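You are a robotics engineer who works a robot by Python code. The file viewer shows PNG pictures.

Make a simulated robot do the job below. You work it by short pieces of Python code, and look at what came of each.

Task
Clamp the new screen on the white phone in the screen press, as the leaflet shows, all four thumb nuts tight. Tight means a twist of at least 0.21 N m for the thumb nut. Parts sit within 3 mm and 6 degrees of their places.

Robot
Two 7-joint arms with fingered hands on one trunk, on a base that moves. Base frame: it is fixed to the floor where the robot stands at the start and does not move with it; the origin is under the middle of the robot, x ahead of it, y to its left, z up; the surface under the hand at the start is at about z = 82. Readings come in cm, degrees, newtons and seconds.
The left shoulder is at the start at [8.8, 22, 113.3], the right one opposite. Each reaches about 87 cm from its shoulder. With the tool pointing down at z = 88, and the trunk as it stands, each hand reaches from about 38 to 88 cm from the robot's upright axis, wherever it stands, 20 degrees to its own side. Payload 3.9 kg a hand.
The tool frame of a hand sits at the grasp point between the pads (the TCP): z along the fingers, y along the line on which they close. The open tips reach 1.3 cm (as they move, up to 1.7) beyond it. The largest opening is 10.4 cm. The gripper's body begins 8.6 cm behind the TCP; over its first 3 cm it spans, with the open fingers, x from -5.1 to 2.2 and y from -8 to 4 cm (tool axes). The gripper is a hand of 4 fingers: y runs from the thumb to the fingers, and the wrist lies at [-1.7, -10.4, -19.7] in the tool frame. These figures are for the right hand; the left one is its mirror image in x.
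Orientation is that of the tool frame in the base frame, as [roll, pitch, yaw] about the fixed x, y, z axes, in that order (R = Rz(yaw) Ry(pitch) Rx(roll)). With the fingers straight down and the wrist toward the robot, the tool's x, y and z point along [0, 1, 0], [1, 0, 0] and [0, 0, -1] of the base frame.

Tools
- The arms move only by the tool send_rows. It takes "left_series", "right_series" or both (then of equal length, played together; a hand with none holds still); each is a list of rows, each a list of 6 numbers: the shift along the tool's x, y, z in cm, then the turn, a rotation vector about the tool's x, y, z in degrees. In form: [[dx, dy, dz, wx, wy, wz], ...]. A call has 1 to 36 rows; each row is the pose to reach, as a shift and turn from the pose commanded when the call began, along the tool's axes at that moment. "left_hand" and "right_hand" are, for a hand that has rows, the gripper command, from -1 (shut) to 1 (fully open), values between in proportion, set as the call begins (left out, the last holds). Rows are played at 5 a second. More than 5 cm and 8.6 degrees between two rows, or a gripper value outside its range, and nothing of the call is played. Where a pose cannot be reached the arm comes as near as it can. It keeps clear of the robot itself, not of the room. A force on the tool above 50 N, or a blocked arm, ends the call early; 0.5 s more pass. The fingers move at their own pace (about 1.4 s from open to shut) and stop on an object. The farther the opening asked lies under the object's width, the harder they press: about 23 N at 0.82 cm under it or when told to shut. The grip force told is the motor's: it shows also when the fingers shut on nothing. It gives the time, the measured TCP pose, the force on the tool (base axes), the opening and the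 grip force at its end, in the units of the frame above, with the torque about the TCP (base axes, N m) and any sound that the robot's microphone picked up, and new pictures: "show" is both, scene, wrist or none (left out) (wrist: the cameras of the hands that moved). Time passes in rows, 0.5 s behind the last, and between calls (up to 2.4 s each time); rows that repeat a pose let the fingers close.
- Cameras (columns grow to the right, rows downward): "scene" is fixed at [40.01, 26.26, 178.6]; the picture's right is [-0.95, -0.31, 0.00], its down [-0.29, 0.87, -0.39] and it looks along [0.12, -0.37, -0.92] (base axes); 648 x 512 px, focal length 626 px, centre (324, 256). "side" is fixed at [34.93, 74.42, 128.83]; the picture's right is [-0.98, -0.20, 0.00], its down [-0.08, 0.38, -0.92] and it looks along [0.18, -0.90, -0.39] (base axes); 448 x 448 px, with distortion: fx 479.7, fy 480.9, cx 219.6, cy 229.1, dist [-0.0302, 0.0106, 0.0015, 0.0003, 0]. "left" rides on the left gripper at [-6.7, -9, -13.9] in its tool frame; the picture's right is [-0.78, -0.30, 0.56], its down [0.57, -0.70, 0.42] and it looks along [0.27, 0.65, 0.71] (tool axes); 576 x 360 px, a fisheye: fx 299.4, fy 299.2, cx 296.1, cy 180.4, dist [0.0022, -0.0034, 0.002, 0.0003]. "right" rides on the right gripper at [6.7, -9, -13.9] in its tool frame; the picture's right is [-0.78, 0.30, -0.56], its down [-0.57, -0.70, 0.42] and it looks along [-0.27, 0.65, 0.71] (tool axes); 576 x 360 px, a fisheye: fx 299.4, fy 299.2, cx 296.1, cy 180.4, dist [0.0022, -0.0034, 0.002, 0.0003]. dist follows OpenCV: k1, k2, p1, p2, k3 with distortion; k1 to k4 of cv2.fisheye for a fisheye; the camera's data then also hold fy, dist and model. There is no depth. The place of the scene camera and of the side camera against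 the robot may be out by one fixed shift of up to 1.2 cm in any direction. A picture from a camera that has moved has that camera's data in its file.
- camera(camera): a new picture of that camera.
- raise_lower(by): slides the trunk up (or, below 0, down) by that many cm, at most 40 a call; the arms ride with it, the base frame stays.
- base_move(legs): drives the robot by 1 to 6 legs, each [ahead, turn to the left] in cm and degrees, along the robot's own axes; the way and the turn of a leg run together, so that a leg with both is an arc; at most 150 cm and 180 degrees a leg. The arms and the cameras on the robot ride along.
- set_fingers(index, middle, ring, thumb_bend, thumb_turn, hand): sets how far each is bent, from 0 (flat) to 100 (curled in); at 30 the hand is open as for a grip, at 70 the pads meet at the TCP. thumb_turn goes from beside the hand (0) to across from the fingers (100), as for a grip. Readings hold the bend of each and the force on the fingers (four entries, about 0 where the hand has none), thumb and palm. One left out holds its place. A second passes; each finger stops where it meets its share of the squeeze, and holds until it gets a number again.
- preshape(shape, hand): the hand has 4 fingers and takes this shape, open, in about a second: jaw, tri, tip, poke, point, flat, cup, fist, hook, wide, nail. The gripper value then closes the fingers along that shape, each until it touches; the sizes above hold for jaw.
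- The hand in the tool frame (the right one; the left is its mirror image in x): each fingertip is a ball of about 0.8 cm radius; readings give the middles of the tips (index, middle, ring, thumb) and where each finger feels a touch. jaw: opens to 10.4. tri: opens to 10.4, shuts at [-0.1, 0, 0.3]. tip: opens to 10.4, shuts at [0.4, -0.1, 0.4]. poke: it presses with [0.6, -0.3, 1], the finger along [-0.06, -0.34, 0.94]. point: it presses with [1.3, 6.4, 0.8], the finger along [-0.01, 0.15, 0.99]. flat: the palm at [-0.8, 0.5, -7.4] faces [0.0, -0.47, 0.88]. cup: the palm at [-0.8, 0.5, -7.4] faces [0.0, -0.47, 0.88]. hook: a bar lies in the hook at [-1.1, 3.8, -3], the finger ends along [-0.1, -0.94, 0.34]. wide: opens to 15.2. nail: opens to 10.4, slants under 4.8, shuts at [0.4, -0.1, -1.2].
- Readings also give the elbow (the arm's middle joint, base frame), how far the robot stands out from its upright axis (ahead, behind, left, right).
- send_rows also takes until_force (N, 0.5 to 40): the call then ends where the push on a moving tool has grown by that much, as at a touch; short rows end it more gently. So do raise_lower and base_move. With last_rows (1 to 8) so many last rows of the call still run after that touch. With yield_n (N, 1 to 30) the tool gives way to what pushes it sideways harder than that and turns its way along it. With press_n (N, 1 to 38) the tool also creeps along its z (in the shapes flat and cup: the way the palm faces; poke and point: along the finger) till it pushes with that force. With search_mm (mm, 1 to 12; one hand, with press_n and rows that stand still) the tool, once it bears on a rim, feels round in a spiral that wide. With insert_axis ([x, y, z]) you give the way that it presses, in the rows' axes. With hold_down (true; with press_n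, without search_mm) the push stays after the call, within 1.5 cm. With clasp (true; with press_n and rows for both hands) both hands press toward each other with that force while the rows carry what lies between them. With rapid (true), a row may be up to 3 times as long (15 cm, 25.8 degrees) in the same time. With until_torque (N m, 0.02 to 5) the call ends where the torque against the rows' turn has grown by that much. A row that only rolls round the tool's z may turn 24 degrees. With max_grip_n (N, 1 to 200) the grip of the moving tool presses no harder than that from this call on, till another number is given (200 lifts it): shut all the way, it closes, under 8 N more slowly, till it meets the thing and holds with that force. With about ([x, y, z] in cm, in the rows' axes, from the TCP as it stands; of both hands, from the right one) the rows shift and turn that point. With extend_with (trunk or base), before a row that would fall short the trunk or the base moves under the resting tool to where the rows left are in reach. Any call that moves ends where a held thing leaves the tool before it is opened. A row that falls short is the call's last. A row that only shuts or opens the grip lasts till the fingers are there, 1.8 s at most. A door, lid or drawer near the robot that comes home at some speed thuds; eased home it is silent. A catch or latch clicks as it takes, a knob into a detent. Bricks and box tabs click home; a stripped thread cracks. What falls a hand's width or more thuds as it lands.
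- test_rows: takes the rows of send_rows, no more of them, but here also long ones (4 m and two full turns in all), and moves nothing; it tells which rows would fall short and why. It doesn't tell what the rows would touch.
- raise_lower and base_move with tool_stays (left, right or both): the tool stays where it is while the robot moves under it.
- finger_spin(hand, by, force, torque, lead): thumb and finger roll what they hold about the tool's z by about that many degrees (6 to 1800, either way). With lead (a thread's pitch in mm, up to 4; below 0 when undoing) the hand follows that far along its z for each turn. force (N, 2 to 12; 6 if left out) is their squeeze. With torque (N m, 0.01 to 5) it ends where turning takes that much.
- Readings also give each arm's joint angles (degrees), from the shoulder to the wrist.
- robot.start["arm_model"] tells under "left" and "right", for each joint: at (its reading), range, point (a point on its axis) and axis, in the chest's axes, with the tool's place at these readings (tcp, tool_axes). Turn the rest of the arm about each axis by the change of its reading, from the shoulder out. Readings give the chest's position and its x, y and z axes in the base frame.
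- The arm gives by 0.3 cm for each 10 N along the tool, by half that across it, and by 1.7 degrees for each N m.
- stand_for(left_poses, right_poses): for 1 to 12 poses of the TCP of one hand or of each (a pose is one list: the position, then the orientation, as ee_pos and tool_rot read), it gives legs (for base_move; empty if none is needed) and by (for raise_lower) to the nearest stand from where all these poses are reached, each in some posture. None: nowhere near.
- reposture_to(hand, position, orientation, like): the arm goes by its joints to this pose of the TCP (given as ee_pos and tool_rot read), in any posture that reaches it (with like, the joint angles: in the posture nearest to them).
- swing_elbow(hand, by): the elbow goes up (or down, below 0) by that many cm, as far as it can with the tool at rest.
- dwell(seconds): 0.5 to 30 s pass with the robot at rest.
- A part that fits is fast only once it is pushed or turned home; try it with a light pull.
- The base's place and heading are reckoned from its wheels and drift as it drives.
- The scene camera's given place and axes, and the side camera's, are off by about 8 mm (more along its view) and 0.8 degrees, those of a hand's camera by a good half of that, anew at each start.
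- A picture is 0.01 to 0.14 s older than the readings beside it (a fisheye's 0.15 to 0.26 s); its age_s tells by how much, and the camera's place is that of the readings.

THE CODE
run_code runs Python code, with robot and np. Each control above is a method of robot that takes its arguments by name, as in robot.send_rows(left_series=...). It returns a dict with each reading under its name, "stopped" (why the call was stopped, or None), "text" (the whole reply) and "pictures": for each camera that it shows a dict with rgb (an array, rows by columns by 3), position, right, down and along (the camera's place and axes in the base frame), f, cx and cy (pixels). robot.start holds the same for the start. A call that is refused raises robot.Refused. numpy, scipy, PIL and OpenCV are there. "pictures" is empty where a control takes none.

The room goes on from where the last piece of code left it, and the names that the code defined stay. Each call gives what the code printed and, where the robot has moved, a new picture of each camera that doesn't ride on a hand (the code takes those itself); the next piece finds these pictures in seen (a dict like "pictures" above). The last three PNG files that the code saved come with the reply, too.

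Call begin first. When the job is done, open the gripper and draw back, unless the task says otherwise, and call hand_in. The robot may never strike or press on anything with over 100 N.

Request:
begin()

```text
The code runs in /workdir/runs/start0.
clock: 0.0
left_ee_pos: [54.42, 16.1, 114.41]
left_tool_rot: [-179.9, 0.0, 90.1]
left_ft_force: [-0.2, -0.4, 0.8]
left_torque: [0.0, 0.0, 0.01]
left_opening: 10.37
left_gripper_force: 0.1
left_shape: jaw
left_bend: [30.0, 30.0, 30.0, 30.0, 98.0]
left_finger forces: [0.0, 0.0, 0.0, 0.1, 0.0, 0.0]
left_fingertips: [[-1.2, 5.92, 0.31], [1.11, 6.05, 0.38], [3.5, 5.98, -0.09], [-0.01, -6.02, 0.05]]
left_joint angles: [63.9, 57.1, -24.3, 121.3, 64.5, -109.7, 58.8]
left_elbow: [30.68, 41.25, 111.06]
right_ee_pos: [55.68, -24.14, 116.01]
right_tool_rot: [180.0, 0.0, 90.0]
right_ft_force: [0.3, -0.7, 0.2]
right_torque: [-0.01, 0.0, 0.01]
right_opening: 10.35
right_gripper_force: 0.1
right_shape: jaw
right_bend: [30.0, 30.0, 30.0, 30.0, 98.0]
right_finger forces: [0.0, 0.0, 0.0, 0.1, 0.0, 0.0]
right_fingertips: [[1.22, 5.87, 0.42], [-1.07, 5.99, 0.41], [-3.49, 5.89, -0.06], [-0.07, -6.02, 0.15]]
right_joint angles: [59.0, 67.3, -17.5, 117.1, 70.4, -104.4, 48.6]
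right_elbow: [26.74, -44.84, 112.25]
trunk travel left (down, up): [-57.5, 36.5]
robot x, y, heading: [0.06, 0.04, 0.1]
stands out: [63.3, 23.5, 48.7, 52.8]
chest position: [-0.02, -0.04, 112.32]
chest axes: [[1.0, 0.0, -0.0002], [0.0, 1.0, 0.0], [0.0002, 0.0, 1.0]]
at 0 s; pictures: scene, side
```

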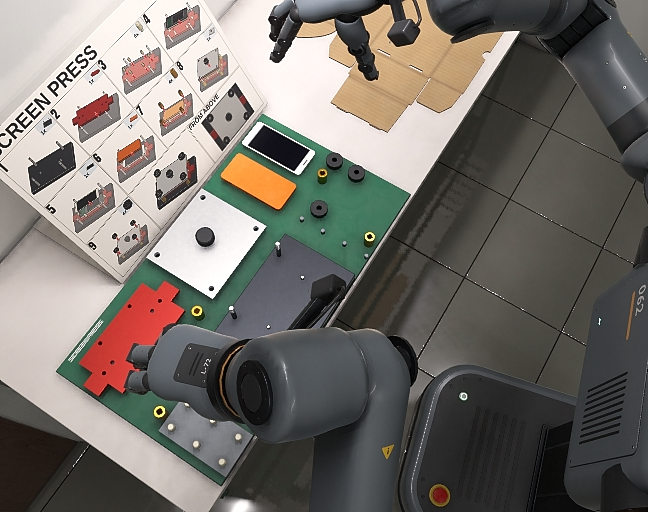

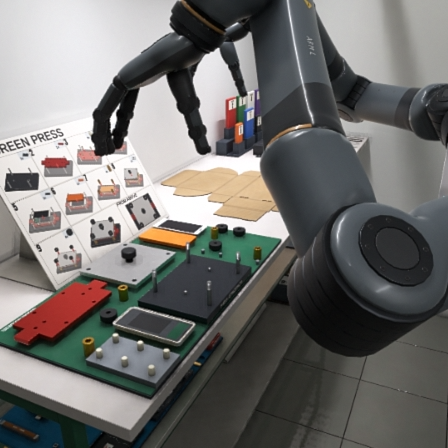

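```python
from PIL import Image
import cv2, json
print(robot.start.keys())
print(robot.start['arm_model'])
for c in ['left','right']:
    r=robot.camera(camera=c)
    p=r['pictures'][c]
    print({k:v for k,v in p.items() if k!='rgb'})
    Image.fromarray(p['rgb']).resize((1152,720),Image.LANCZOS).save(c+'.png')
p=robot.start['pictures']['scene']
print({k:v for k,v in p.items() if k!='rgb'})
Image.fromarray(p['rgb'][0:290,0:290]).resize((1160,1160),Image.LANCZOS).save('leaf.png')
```

```text
dict_keys(['stopped', 'text', 'clock', 'left_ee_pos', 'left_tool_rot', 'left_ft_force', 'left_torque', 'left_opening', 'left_gripper_force', 'left_shape', 'left_bend', 'left_finger forces', 'left_fingertips', 'left_joint angles', 'left_elbow', 'right_ee_pos', 'right_tool_rot', 'right_ft_force', 'right_torque', 'right_opening', 'right_gripper_force', 'right_shape', 'right_bend', 'right_finger forces', 'right_fingertips', 'right_joint angles', 'right_elbow', 'trunk travel left (down, up)', 'robot x, y, heading', 'stands out', 'chest position', 'chest axes', 'pictures', 'arm_model'])
{'left': {'at': [63.93, 57.06, -24.35, 121.33, 64.54, -109.68, 58.84], 'range': [[-66.0, 170.0], [-23.0, 147.0], [-147.0, 147.0], [2.0, 144.0], [-164.0, 164.0], [-115.0, 115.0], [-172.0, 172.0]], 'point': [[6.98, 15.36, 0.01], [8.82, 21.97, 1.11], [14.8, 28.15, -0.04], [30.66, 41.04, -1.01], [35.43, 33.28, 5.68], [43.96, 17.79, 21.88], [47.27, 17.79, 17.49]], 'axis': [[0.0001, -0.9553, -0.2955], [0.4394, -0.2654, 0.8582], [-0.6894, -0.7122, 0.1327], [0.3436, -0.4827, -0.8056], [-0.1863, 0.8057, -0.5622], [-0.6834, -0.5174, -0.5151], [-0.6019, 0.0, 0.7986]], 'slides': [False, False, False, False, False, False, False], 'tcp': [54.4, 16.11, 2.23], 'tool_axes': [[0.0, 1.0, 0.0], [1.0, 0.0, 0.0001], [0.0001, 0.0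, -1.0]]}, 'right': {'at': [58.96, 67.28, -17.48, 117.13, 70.41, -104.37, 48.58], 'range': [[-66.0, 170.0], [-23.0, 147.0], [-147.0, 147.0], [2.0, 144.0], [-164.0, 164.0], [-115.0, 115.0], [-172.0, 172.0]], 'point': [[6.98, -15.35, 0.01], [8.74, -22.01, 0.96], [13.51, -29.21, 0.19], [26.69, -44.86, 0.2], [33.04, -38.61, 7.16], [45.13, -25.86, 23.47], [48.44, -25.86, 19.08]], 'axis': [[-0.0001, -0.9553, 0.2955], [-0.5155, -0.2532, -0.8186], [0.5497, -0.8306, -0.0892], [-0.4722, -0.397, 0.787], [0.3627, 0.7263, 0.5839], [0.5986, -0.6618, 0.4513], [0.6019, -0.0002, -0.7986]], 'slides': [False, False, False, False, False, False, False], 'tcp': [55.57, -24.18, 3.82], 'tool_axes': [[0.0003, 1.0, 0.0], [1.0, -0.0003, 0.0001], [0.0001, 0.0, -1.0]]}}
{'position': array([ 45.36,   9.41, 128.45]), 'right': array([-0.2974, -0.7761, -0.5562]), 'down': array([-0.7019,  0.5726, -0.4237]), 'along': array([ 0.6472,  0.2644, -0.715 ]), 'f': 299.4, 'cx': 296.1, 'cy': 180.4, 'fy': 299.2, 'dist': array([ 0.0022, -0.0034,  0.002 ,  0.0003]), 'model': 'fisheye', 'age_s': 0.169}
{'position': array([ 46.57, -17.49, 129.93]), 'right': array([ 0.2956, -0.7762,  0.557 ]), 'down': array([-0.7008, -0.5724, -0.4256]), 'along': array([ 0.6492, -0.2645, -0.7131]), 'f': 299.4, 'cx': 296.1, 'cy': 180.4, 'fy': 299.2, 'dist': array([ 0.0022, -0.0034,  0.002 ,  0.0003]), 'model': 'fisheye', 'age_s': 0.213}
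{'position': array([ 40.01,  26.26, 178.6 ]), 'right': array([-0.9492, -0.3146,  0.    ]), 'down': array([-0.2894,  0.8735, -0.3915]), 'along': array([ 0.1232, -0.3717, -0.9202]), 'f': 626.1, 'cx': 324.0, 'cy': 256.0, 'age_s': 0.041}
at 0 s; pictures: left.png, right.png, leaf.png
```

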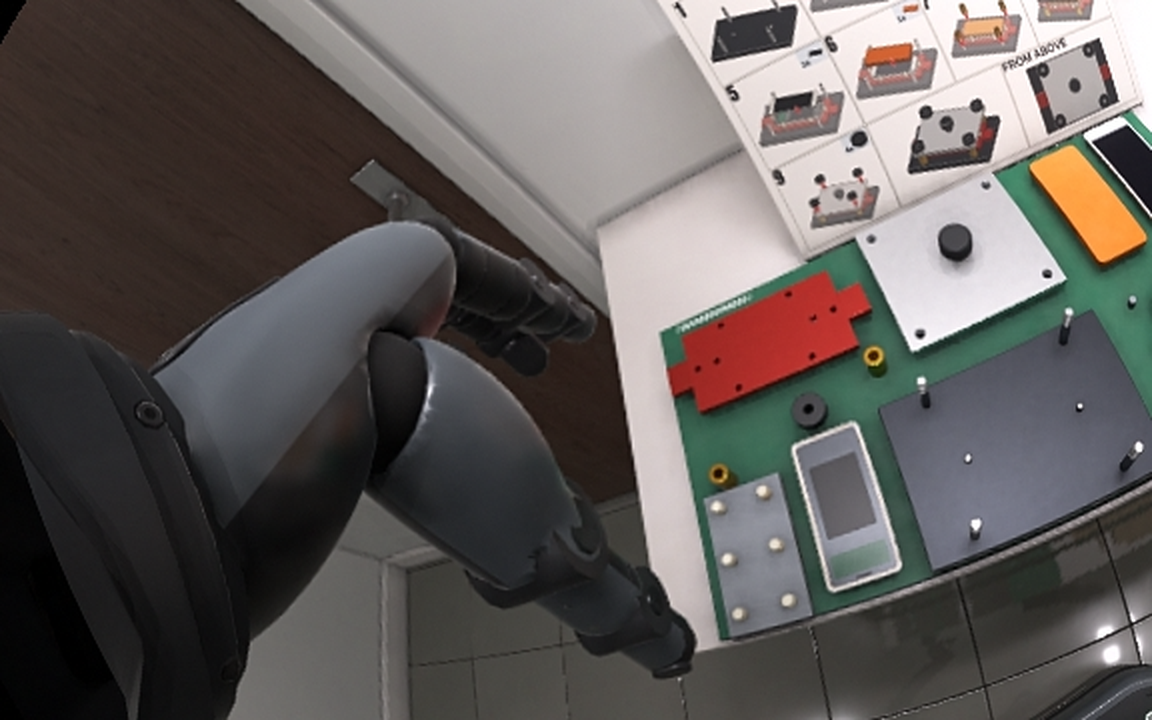

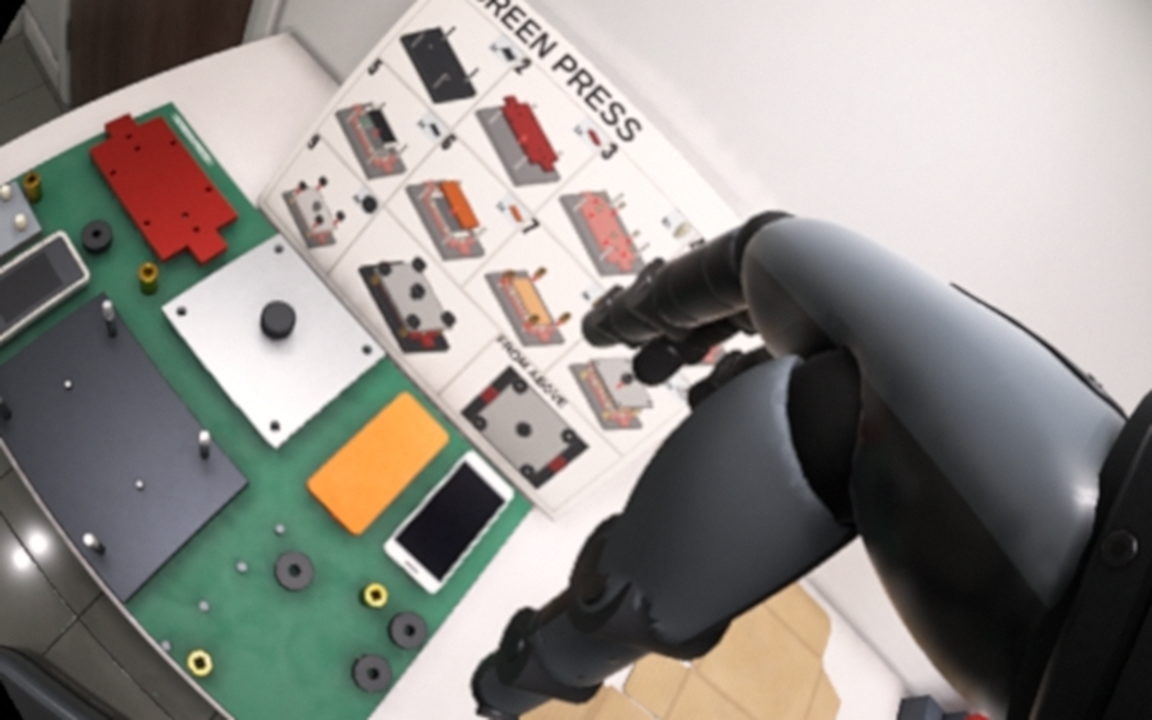

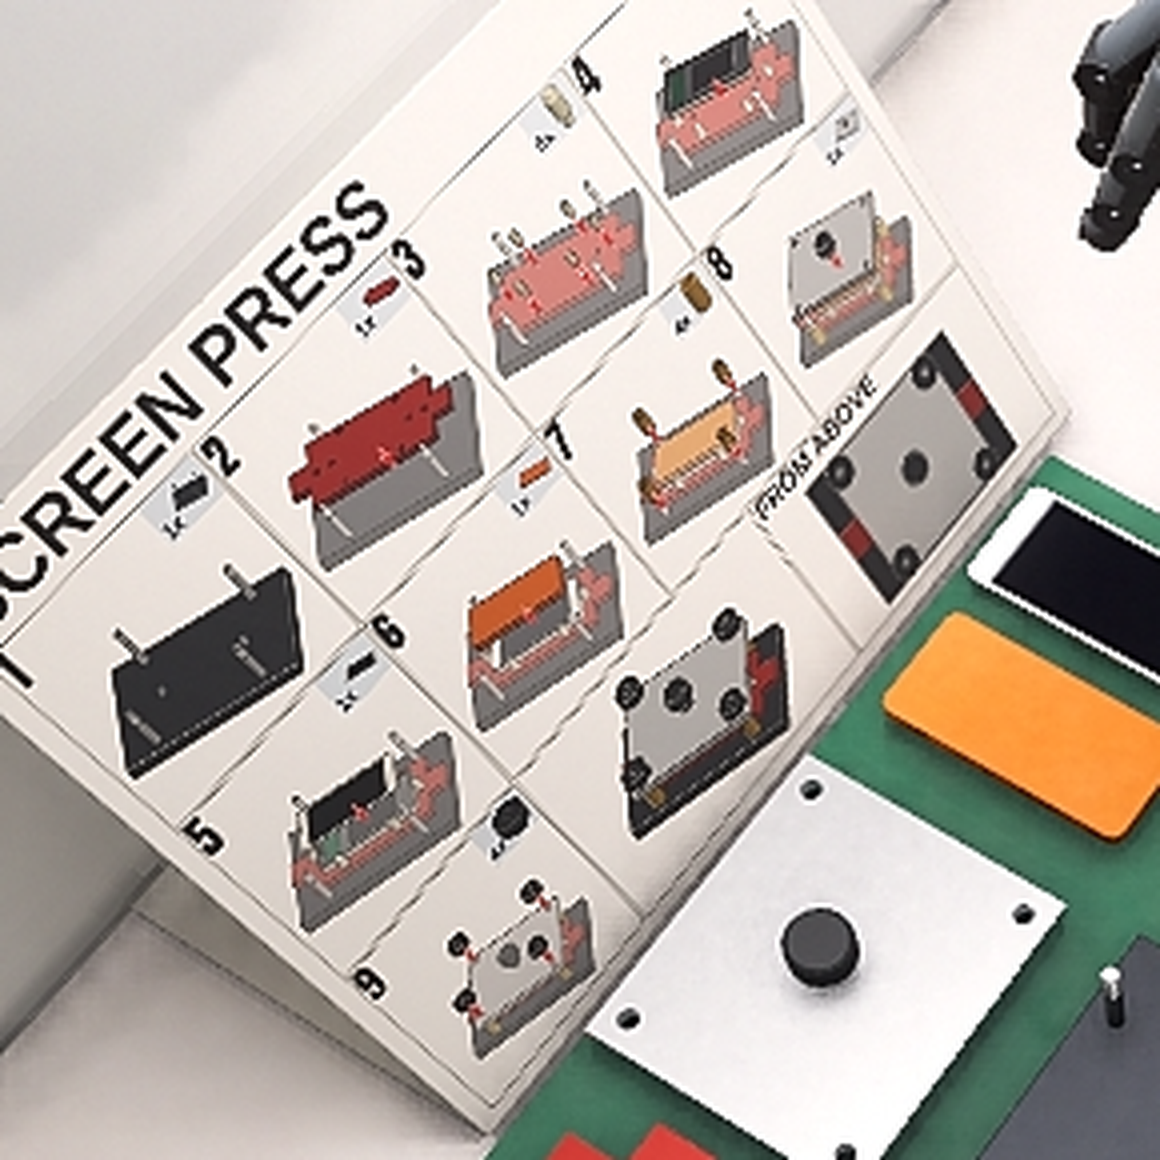

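```python
lib = r'''
import numpy as np, cv2
from PIL import Image, ImageDraw
from scipy.spatial.transform import Rotation as Rot
np.set_printoptions(precision=2,suppress=True,linewidth=160)
def proj(p,P):
    P=np.asarray(P,float); d=P-np.asarray(p['position'])
    x=d@np.asarray(p['right']); y=d@np.asarray(p['down']); z=d@np.asarray(p['along'])
    fx=p['f']; fy=p.get('fy',fx)
    if p.get('model')=='fisheye':
        r=np.hypot(x,y)+1e-12; th=np.arctan2(r,z); k=p['dist']
        td=th*(1+k[0]*th**2+k[1]*th**4+k[2]*th**6+k[3]*th**8)
        u=fx*td*x/r+p['cx']; v=fy*td*y/r+p['cy']
    else:
        a=x/z;b=y/z
        if 'dist' in p:
            k1,k2,p1,p2,k3=p['dist']; r2=a*a+b*b; s=1+k1*r2+k2*r2*r2+k3*r2**3
            a,b=a*s+2*p1*a*b+p2*(r2+2*a*a), b*s+p1*(r2+2*b*b)+2*p2*a*b
        u=fx*a+p['cx']; v=fy*b+p['cy']
    return np.stack([u,v],-1)
def ray(p,uv):
    uv=np.asarray(uv,float); fx=p['f']; fy=p.get('fy',fx)
    a=(uv[...,0]-p['cx'])/fx; b=(uv[...,1]-p['cy'])/fy
    if p.get('model')=='fisheye':
        td=np.hypot(a,b)+1e-12; k=p['dist']; th=td.copy()
        for _ in range(10): th=td/(1+k[0]*th**2+k[1]*th**4+k[2]*th**6+k[3]*th**8)
        x=np.sin(th)*a/td; y=np.sin(th)*b/td; z=np.cos(th)
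    else:
        x,y=a,b
        if 'dist' in p:
            k1,k2,p1,p2,k3=p['dist']
            for _ in range(10):
                r2=x*x+y*y; s=1+k1*r2+k2*r2*r2+k3*r2**3
                x,y=(a-2*p1*x*y-p2*(r2+2*x*x))/s,(b-p1*(r2+2*y*y)-2*p2*x*y)/s
        z=np.ones_like(x)
    d=np.asarray(x)[...,None]*np.asarray(p['right'])+np.asarray(y)[...,None]*np.asarray(p['down'])+np.asarray(z)[...,None]*np.asarray(p['along'])
    return d/np.linalg.norm(d,axis=-1,keepdims=True)
def onz(p,uv,z):
    d=ray(p,uv); o=np.asarray(p['position']); t=(z-o[2])/d[...,2]
    return o+d*np.asarray(t)[...,None]
def warp(p,o,ex,ey,w,h,s):
    # picture of the plane o + i*ex + j*ey (cm), s px per cm, o at centre
    i,j=np.meshgrid((np.arange(int(w*s))-w*s/2)/s,(np.arange(int(h*s))-h*s/2)/s)
    P=np.asarray(o)+i[...,None]*np.asarray(ex)+j[...,None]*np.asarray(ey)
    uv=proj(p,P).astype(np.float32)
    return cv2.remap(np.ascontiguousarray(p['rgb']),uv[...,0],uv[...,1],cv2.INTER_CUBIC)
def save(a,n,k=1):
    im=Image.fromarray(a) if isinstance(a,np.ndarray) else a
    if k!=1: im=im.resize((int(im.width*k),int(im.height*k)),Image.LANCZOS)
    im.save(n if n.endswith('.png') else n+'.png')
'''
open('lib.py','w').write(lib); exec(lib)
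S0=robot.start['pictures']
im=warp(S0['scene'],[60,0,82],[0,-1,0],[-1,0,0],100,80,11)
I=Image.fromarray(im); d=ImageDraw.Draw(I)
for x in range(20,101,10):
    v=(60-x)*11+440; d.line([(0,v),(1100,v)],fill=(0,255,255)); d.text((2,v),str(x),fill=(255,0,255))
for y in range(-50,51,10):
    u=-y*11+550; d.line([(u,0),(u,880)],fill=(0,255,255)); d.text((u+2,2),str(y),fill=(255,0,255))
save(I,'top')
save(S0['side']['rgb'],'side',2.5)
```

```text
at 0 s; pictures: top.png, side.png
```

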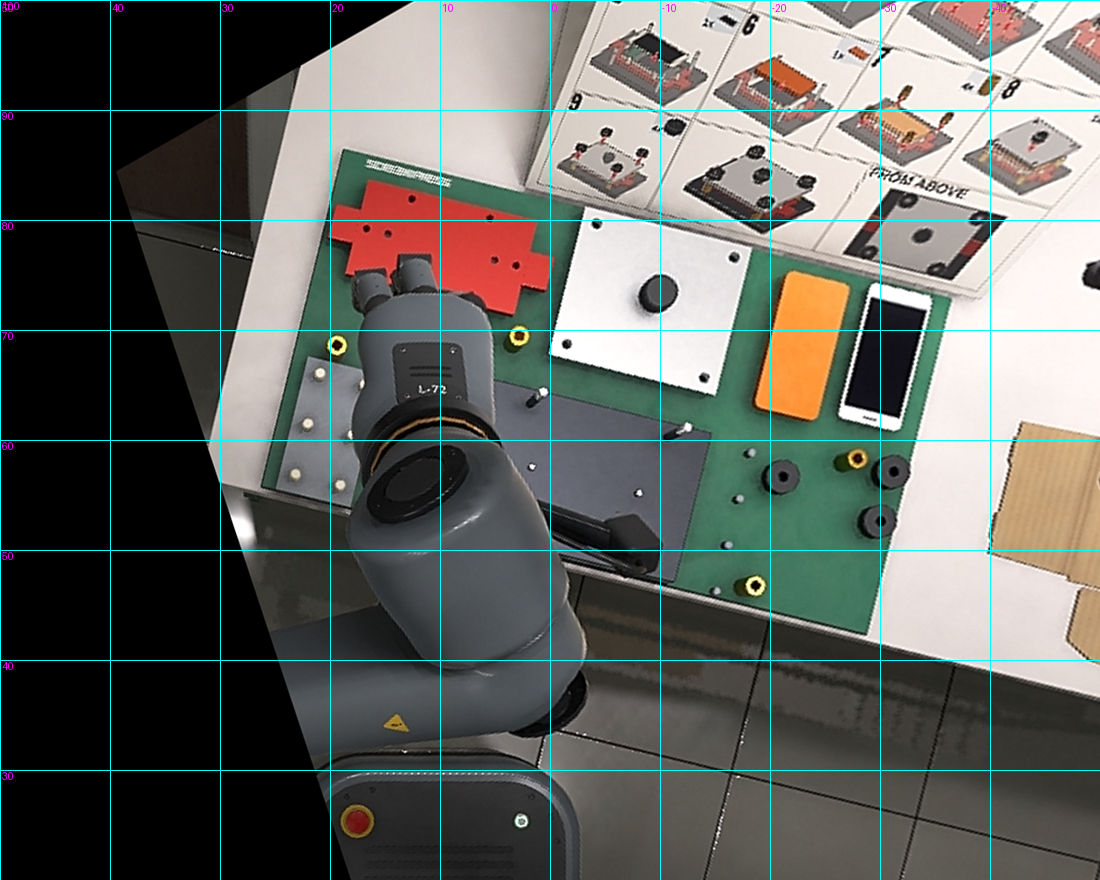

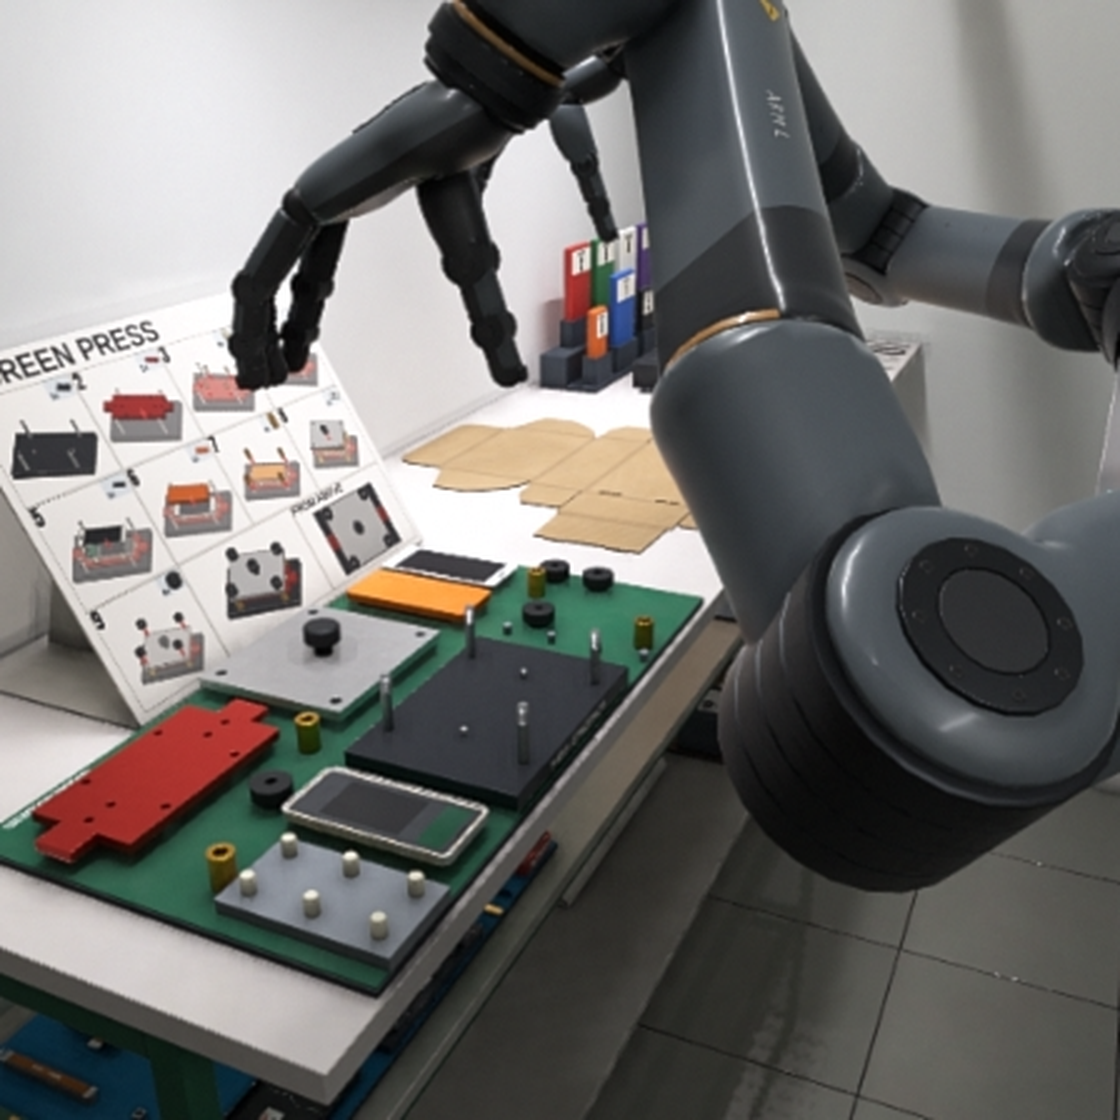

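```python
lib2=r'''
def tri(obs):
    A=np.zeros((3,3));b=np.zeros(3)
    for p,uv in obs:
        d=ray(p,uv); M=np.eye(3)-np.outer(d,d); A+=M; b+=M@np.asarray(p['position'])
    X=np.linalg.solve(A,b)
    return X,[float(np.linalg.norm(proj(p,X)-uv).round(1)) for p,uv in obs]
ST={'last':robot.start}
def upd(r):
    if 'left_ee_pos' in r: ST['last']=r
    return r
def RM(e): return Rot.from_euler('xyz',e,degrees=True).as_matrix()
def EU(R): return Rot.from_matrix(R).as_euler('xyz',degrees=True)
def pose(h,r=None):
    r=r or ST['last']; return np.array(r[h+'_ee_pos'],float),RM(r[h+'_tool_rot'])
def down(yaw=0,tilt=0,roll=0):
    # fingers down, the tool's y (thumb->fingers) heading = yaw deg; tilt about tool x, roll about tool y
    return RM([180,0,90+yaw])@Rot.from_rotvec([np.radians(tilt),0,0]).as_matrix()@Rot.from_rotvec([0,np.radians(roll),0]).as_matrix()
def mkrows(h,P,R=None,step=3.5,ang=7,n=None,frm=None):
    p0,R0=frm if frm is not None else pose(h)
    if R is None: R=R0
    d=R0.T@(np.asarray(P,float)-p0); w=Rot.from_matrix(R0.T@R).as_rotvec(degrees=True)
    if n is None: n=int(max(1,np.ceil(np.linalg.norm(d)/step),np.ceil(np.linalg.norm(w)/ang)))
    return [[float(x) for x in np.r_[d*(i+1)/n,w*(i+1)/n]] for i in range(n)]
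def brief(h,r=None):
    r=r or ST['last']
    print(h,'pos',np.array(r[h+'_ee_pos']),'rot',np.array(r[h+'_tool_rot']),'F',np.array(r[h+'_ft_force']),'T',np.array(r[h+'_torque']),'open',r[h+'_opening'],'grip',r[h+'_gripper_force'],'ff',r[h+'_finger forces'],'stop',r.get('stopped'))
def rows(h,rw,grip=None,**kw):
    a={h+'_series':rw}
    if grip is not None: a[h+'_hand']=grip
    r=upd(robot.send_rows(**a,**kw))
    t=r['text'].lower()
    for L in r['text'].split('\n'):
        if any(k in L.lower() for k in ['sound','short','heard','microphone','search','slid','left the']): print('  >>',L)
    return r
def goto(h,P,R=None,grip=None,step=3.5,ang=7,n=None,hold=0,quiet=False,**kw):
    rw=mkrows(h,P,R,step,ang,n)
    if len(rw)+hold>36:
        p0,R0=pose(h); k=(len(rw))//2
        r=rows(h,rw[:k],grip,**kw)
        if r['stopped']: brief(h); return r
        return goto(h,P,R if R is not None else R0,None,step,ang,None,hold,quiet,**kw)
    r=rows(h,rw+[rw[-1]]*hold,grip,**kw)
    if not quiet or r['stopped']: brief(h)
    return r
def test(h,P,R):
    r=robot.test_rows(**{h+'_series':mkrows(h,P,R,step=6,ang=12)}); return r['text']
def cam(c):
    r=robot.camera(camera=c); p=r['pictures'][c]
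    if c in('left','right'): p['tool']=pose(c); p['hand']=c
    return p
'''
open('lib2.py','w').write(lib2); exec(lib2)
sc,sd=S0['scene'],S0['side']
for a,b in [((370/4,985/4),(95/2.5,620/2.5)),((222/4,455/4),(78/2.5,381/2.5)),((915/4,467/4),(360/2.5,528/2.5)),((487/4,1135/4),(137/2.5,725/2.5)),((408/4,258/4),(165/2.5,355/2.5)),((820/4,942/4),(321/2.5,624/2.5))]:
    print(tri([(sc,a),(sd,b)]))
r=robot.camera(camera='left'); print(r['text']); print(r.keys())
```

```text
(array([85.73,  0.09, 90.24]), [3.7, 3.0])
(array([ 91.89, -12.06, 105.61]), [3.3, 2.2])
(array([ 75.76, -30.8 ,  87.02]), [4.2, 3.0])
(array([82.04,  2.45, 82.8 ]), [3.7, 3.2])
(array([ 89.38, -21.84, 105.73]), [3.8, 2.5])
(array([70.84, -8.06, 87.48]), [3.9, 3.0])
taken
dict_keys(['stopped', 'text', 'taken', 'pictures'])
at 0 s; pictures: none, as the robot has not moved
```

```python
CO={'left':np.array([-6.7,-9,-13.9]),'right':np.array([6.7,-9,-13.9])}
nh=np.array([0.972,-0.235,0]); NL=-0.868*nh+np.array([0,0,0.495]); L0=np.array([82.04,2.45,82.8])
goto('right',[42,-45,116],down(-10))
R=down(-15,-18); P=np.array([62,-6,116])-R@CO['left']
print(P,[(P+R@np.array(t)-L0)@NL for t in [[0,7.5,1],[0,0,0]]])
print(test('left',P,R))
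```

```text
right pos [ 41.88 -45.12 116.01] rot [179.7  -0.1  80.2] F [0.  0.9 0.7] T [ 0.01 -0.03  0.04] open 10.36 grip 0.2 ff [0.1, 0.0, 0.0, 0.0, 0.0, 0.1] stop None
[ 76.15  -2.86 105.56] [np.float64(9.372104374368885), np.float64(15.153333914913208)]
every row is in reach
left fingertips at the last pose, as now bent (base frame): [[81.3, -5.5, 107.2], [82.0, -3.3, 107.1], [82.5, -1.0, 107.5], [70.6, -1.4, 103.7]]
at 2 s; pictures: scene, side
```

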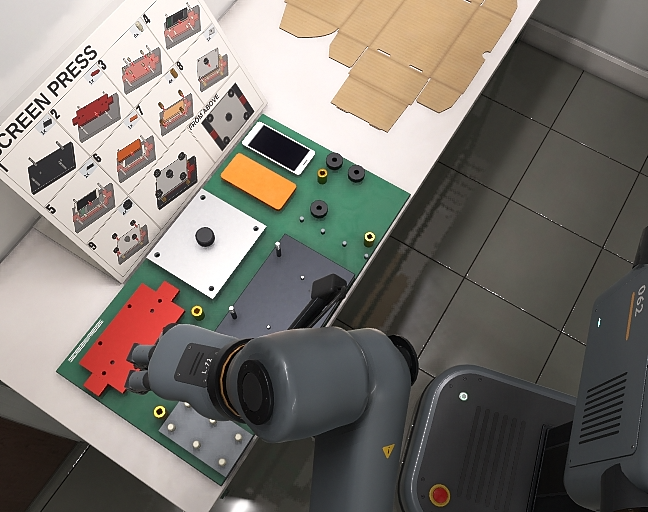

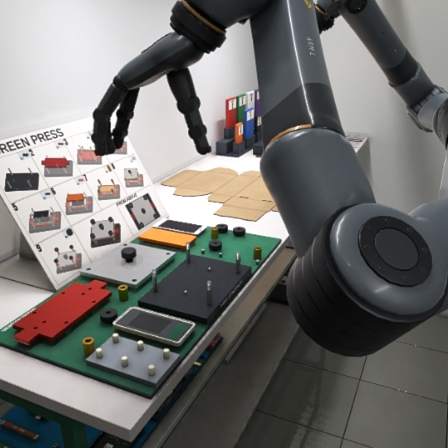

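```python
goto('left',P,R)
p=cam('left'); LV=[p]
eL=np.array([-0.235,-0.972,0]); uL=0.495*nh+np.array([0,0,0.868])
save(p['rgb'],'a',2)
save(warp(p,L0+eL*21.5+uL*16,eL,-uL,46,36,26),'b')
```

```text
left pos [ 76.09  -2.89 105.51] rot [162.2   0.   74.8] F [ 0.3  0.2 -0.4] T [ 0.02 -0.02  0.01] open 10.37 grip 0.1 ff [0.0, 0.1, 0.0, 0.1, 0.1, 0.0] stop None
at 4 s; pictures: scene, side, a.png, b.png
```

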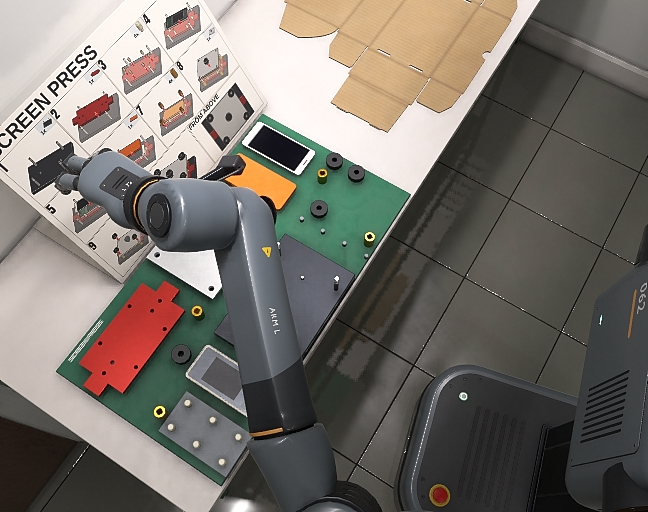

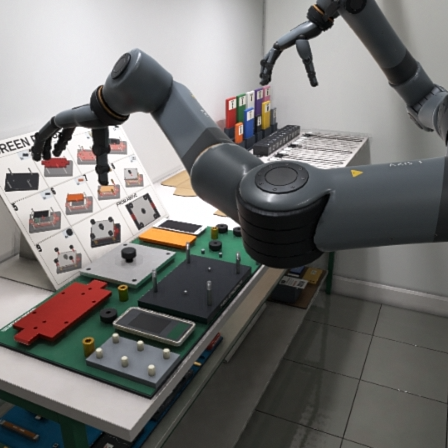

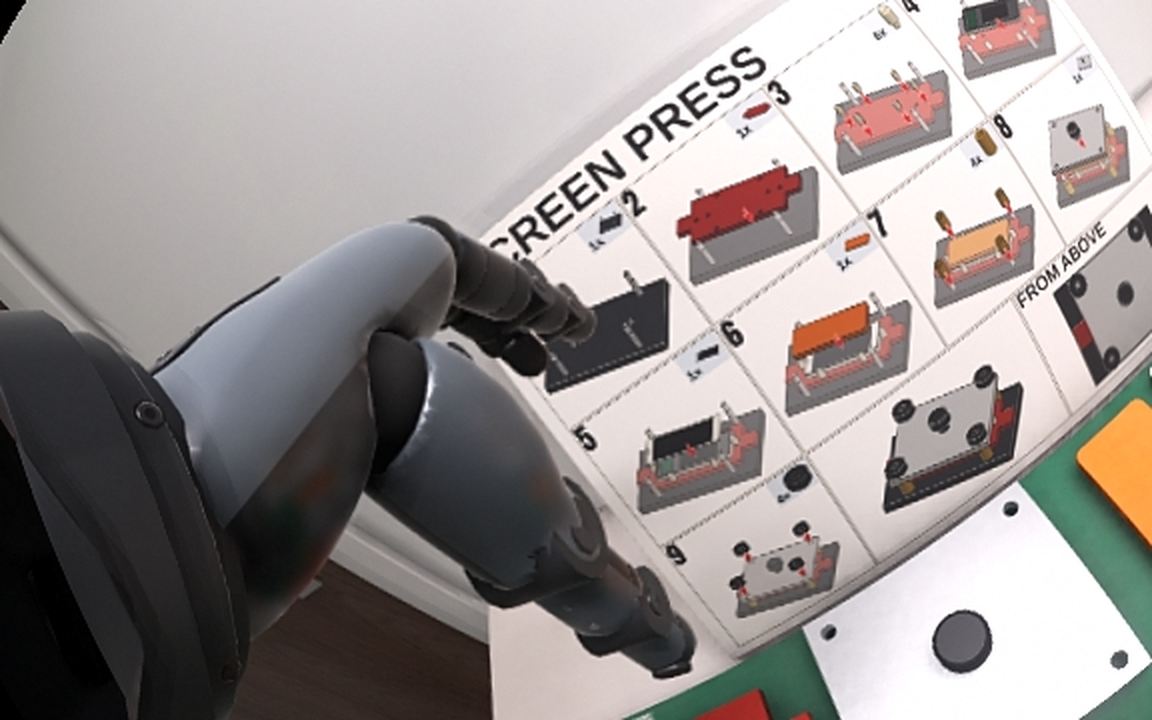

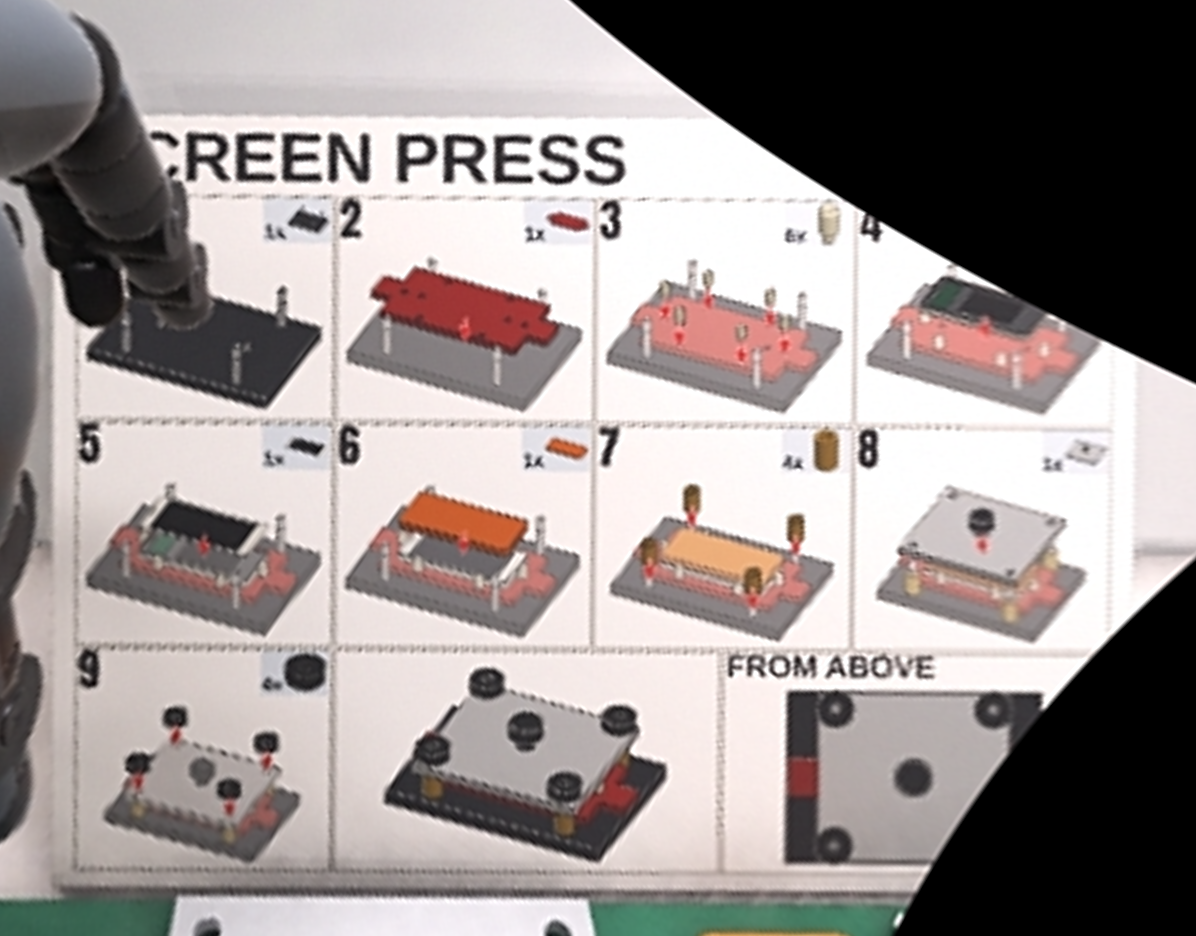

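```python
p=LV[0]; t0,R0=p['tool']
def aim(T,R,uv,dist,h='left'):
    d=R0.T@ray(LV[0],uv)
    if h=='right': d=d*np.array([-1,1,1])
    return np.asarray(T)-R@(CO[h]+d*dist)
def clr(P,R):
    pts=[[x,y,z] for x in(-2.5,5.1) for y,z in ((7.5,1.2),(-6.9,1.2),(7.5,-6))]
    return min((P+R@np.array(t)-L0)@NL for t in pts)
for e,u in [(36.4,21.7),(26.4,21.5),(16.3,21.5),(6.2,12.7)]:
    T=L0+eL*e+uL*u
    for yaw,tilt in [(0,-18),(10,-18),(20,-10),(10,-30)]:
        R=down(yaw,tilt); P=aim(T,R,(430,150),19); print(e,u,yaw,tilt,P,round(clr(P,R),1),test('left',P,R)[:60].replace('\n',' '))
```

```text
36.4 21.7 0 -18 [ 82.39 -25.88 103.27] -2.2 left hand would fall short: row 3, 4 (row 3: the arm is stre
36.4 21.7 10 -18 [ 80.75 -26.29 103.27] -0.9 left hand would fall short: row 3, 4 (row 3: the arm is stre
36.4 21.7 20 -10 [ 79.44 -26.9  103.47] -0.2 left hand would fall short: row 3, 4, 5 (row 3: the arm is s
36.4 21.7 10 -30 [ 80.45 -26.34 102.91] 0.3 left hand would fall short: row 3, 4 (row 3: the arm would m
26.4 21.5 0 -18 [ 84.65 -16.14 103.09] -2.2 left hand would fall short: row 2, 3 (row 2: the arm is stre
26.4 21.5 10 -18 [ 83.01 -16.55 103.09] -0.9 left hand would fall short: row 2, 3 (row 2: the arm is stre
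26.4 21.5 20 -10 [ 81.69 -17.16 103.29] -0.2 left hand would fall short: row 3, 4 (row 3: the arm is stre
26.4 21.5 10 -30 [ 82.71 -16.6  102.74] 0.3 left hand would fall short: row 3 (row 3: the arm is stretch
16.3 21.5 0 -18 [ 87.02  -6.32 103.09] -2.2 left hand would fall short: row 2 (row 2: the arm is stretch
16.3 21.5 10 -18 [ 85.38  -6.73 103.09] -0.9 left hand would fall short: row 3 (row 3: the arm is stretch
16.3 21.5 20 -10 [ 84.07  -7.34 103.29] -0.2 left hand would fall short: row 3, 4 (row 3: the arm is stre
16.3 21.5 10 -30 [ 85.08  -6.78 102.74] 0.3 left hand would fall short: row 3 (row 3: the arm is stretch
6.2 12.7 0 -18 [85.16  4.52 95.46] -2.2 every row is in reach left fingertips at the last pose, as n
6.2 12.7 10 -18 [83.52  4.11 95.46] -0.9 every row is in reach left fingertips at the last pose, as n
6.2 12.7 20 -10 [82.2   3.5  95.65] -0.2 every row is in reach left fingertips at the last pose, as n
6.2 12.7 10 -30 [83.22  4.06 95.1 ] 0.3 every row is in reach left fingertips at the last pose, as n
at 4 s; pictures: scene, side
```

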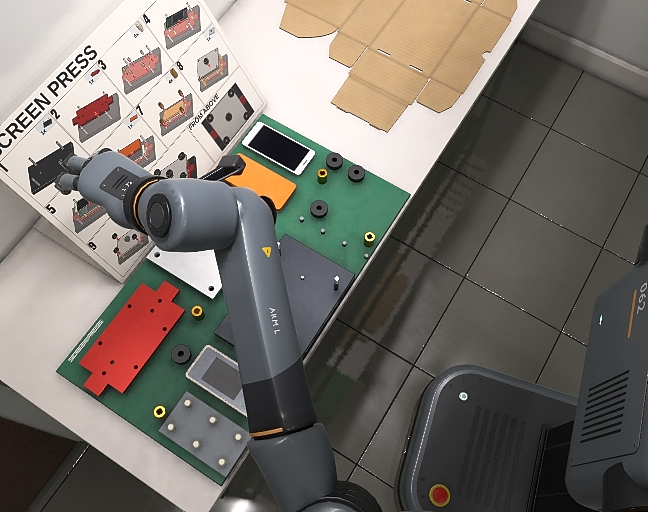

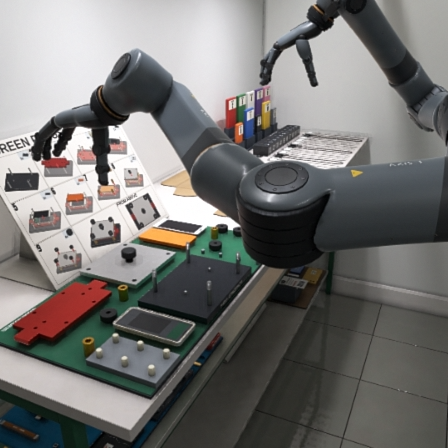

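```python
def findview(e,u):
    T=L0+eL*e+uL*u; best=[]
    for yaw in (-35,-20,-5,10):
        for tilt in (-20,-35,-50):
            for uv in [(430,150),(480,150),(400,80)]:
                R=down(yaw,tilt)
                for dist in np.arange(18,32,0.5):
                    P=aim(T,R,uv,dist)
                    if clr(P,R)>4: break
                v=T-(P+R@CO['left']); c=-v@NL/np.linalg.norm(v)
                best.append((dist/np.sqrt(c),dist,yaw,tilt,uv,P,R))
    best.sort(key=lambda b:b[0])
    for b in best:
        if test('left',b[5],b[6]).startswith('every'): return b
VS={}
for k,(e,u) in {4:(36.4,21.7),3:(24,21.5),5:(7.2,12.7)}.items():
    VS[k]=findview(e,u); print(k,VS[k][:6])
```

```text
4 (np.float64(26.91313174948548), np.float64(25.5), -20, -50, (430, 150), array([ 79.52, -22.62, 103.1 ]))
3 (np.float64(20.49775582075365), np.float64(20.0), 10, -50, (480, 150), array([ 82.43, -11.58, 103.96]))
5 (np.float64(20.49775582075365), np.float64(20.0), 10, -50, (480, 150), array([82.14,  5.77, 96.33]))
at 4 s; pictures: scene, side
```

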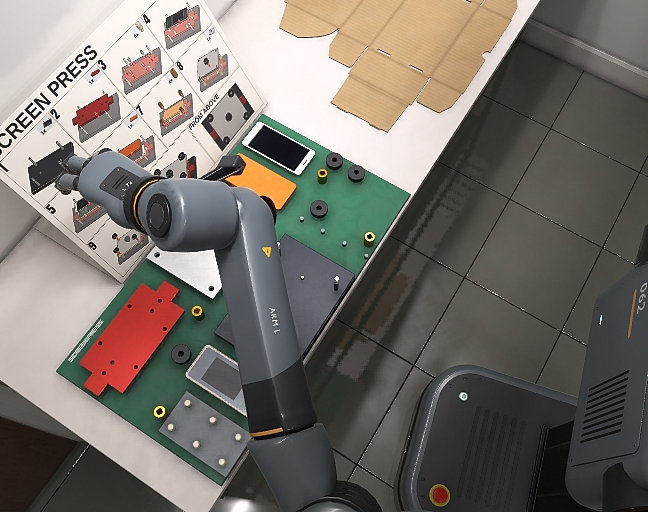

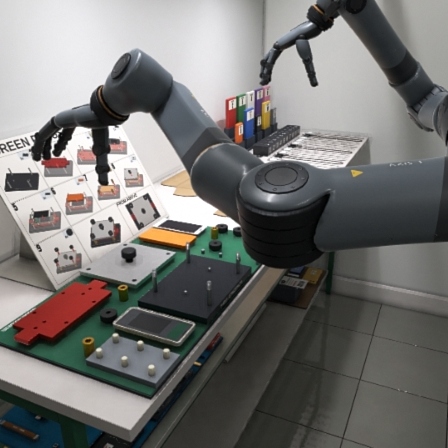

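```python
outs={}
for k,(e,u) in {4:(35,18),3:(22,21.5),5:(10,14)}.items():
    b=VS[k]
    goto('left',b[5]+NL*3,b[6]); goto('left',b[5],b[6],hold=1)
    p=cam('left'); LV.append(p); print(ST['last']['left_elbow'])
    save(warp(p,L0+eL*e+uL*u,eL,-uL,22,18 if k!=3 else 12,50),'v%d'%k)
    goto('left',b[5]+NL*4,b[6],quiet=True)
```

```text
left pos [ 76.9  -22.09 104.77] rot [129.9  -0.3  70.3] F [-0.1 -0.4 -0.2] T [ 0.03 -0.04 -0.02] open 10.37 grip 0.1 ff [0.1, 0.1, 0.1, 0.0, 0.0, 0.0] stop None
left pos [ 79.64 -22.46 103.25] rot [129.6   0.2  69.8] F [ 0.1  0.3 -0.1] T [-0.01  0.01  0.02] open 10.37 grip 0.0 ff [0.0, 0.0, 0.0, 0.1, 0.0, 0.0] stop None
[34.81, 10.63, 107.47]
left pos [ 79.82 -10.99 105.5 ] rot [130.2  -0.1  99.9] F [-0.1  0.   0.6] T [ 0.   -0.01 -0.04] open 10.37 grip 0.1 ff [0.0, 0.1, 0.0, 0.1, 0.0, 0.0] stop None
left pos [ 82.34 -11.6  104.11] rot [129.7   0.  100. ] F [ 0.7  0.5 -0.4] T [-0.01  0.    0.03] open 10.38 grip 0.2 ff [0.0, 0.0, 0.0, 0.0, 0.0, 0.0] stop None
[34.64, 9.31, 108.37]
left pos [79.59  6.5  97.87] rot [130.1   0.2  99.9] F [ 0.1 -1.1  0.7] T [-0.01 -0.02  0.02] open 10.38 grip 0.0 ff [0.0, 0.1, 0.0, 0.1, 0.0, 0.0] stop None
left pos [82.14  5.98 96.44] rot [129.7  -0.4  99.8] F [ 0.2 -0.6  0.1] T [0.01 0.01 0.01] open 10.38 grip 0.0 ff [0.0, 0.0, 0.1, 0.1, 0.0, 0.1] stop None
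[34.89, 27.58, 103.28]
at 16 s; pictures: scene, side, v4.png, v3.png, v5.png
```

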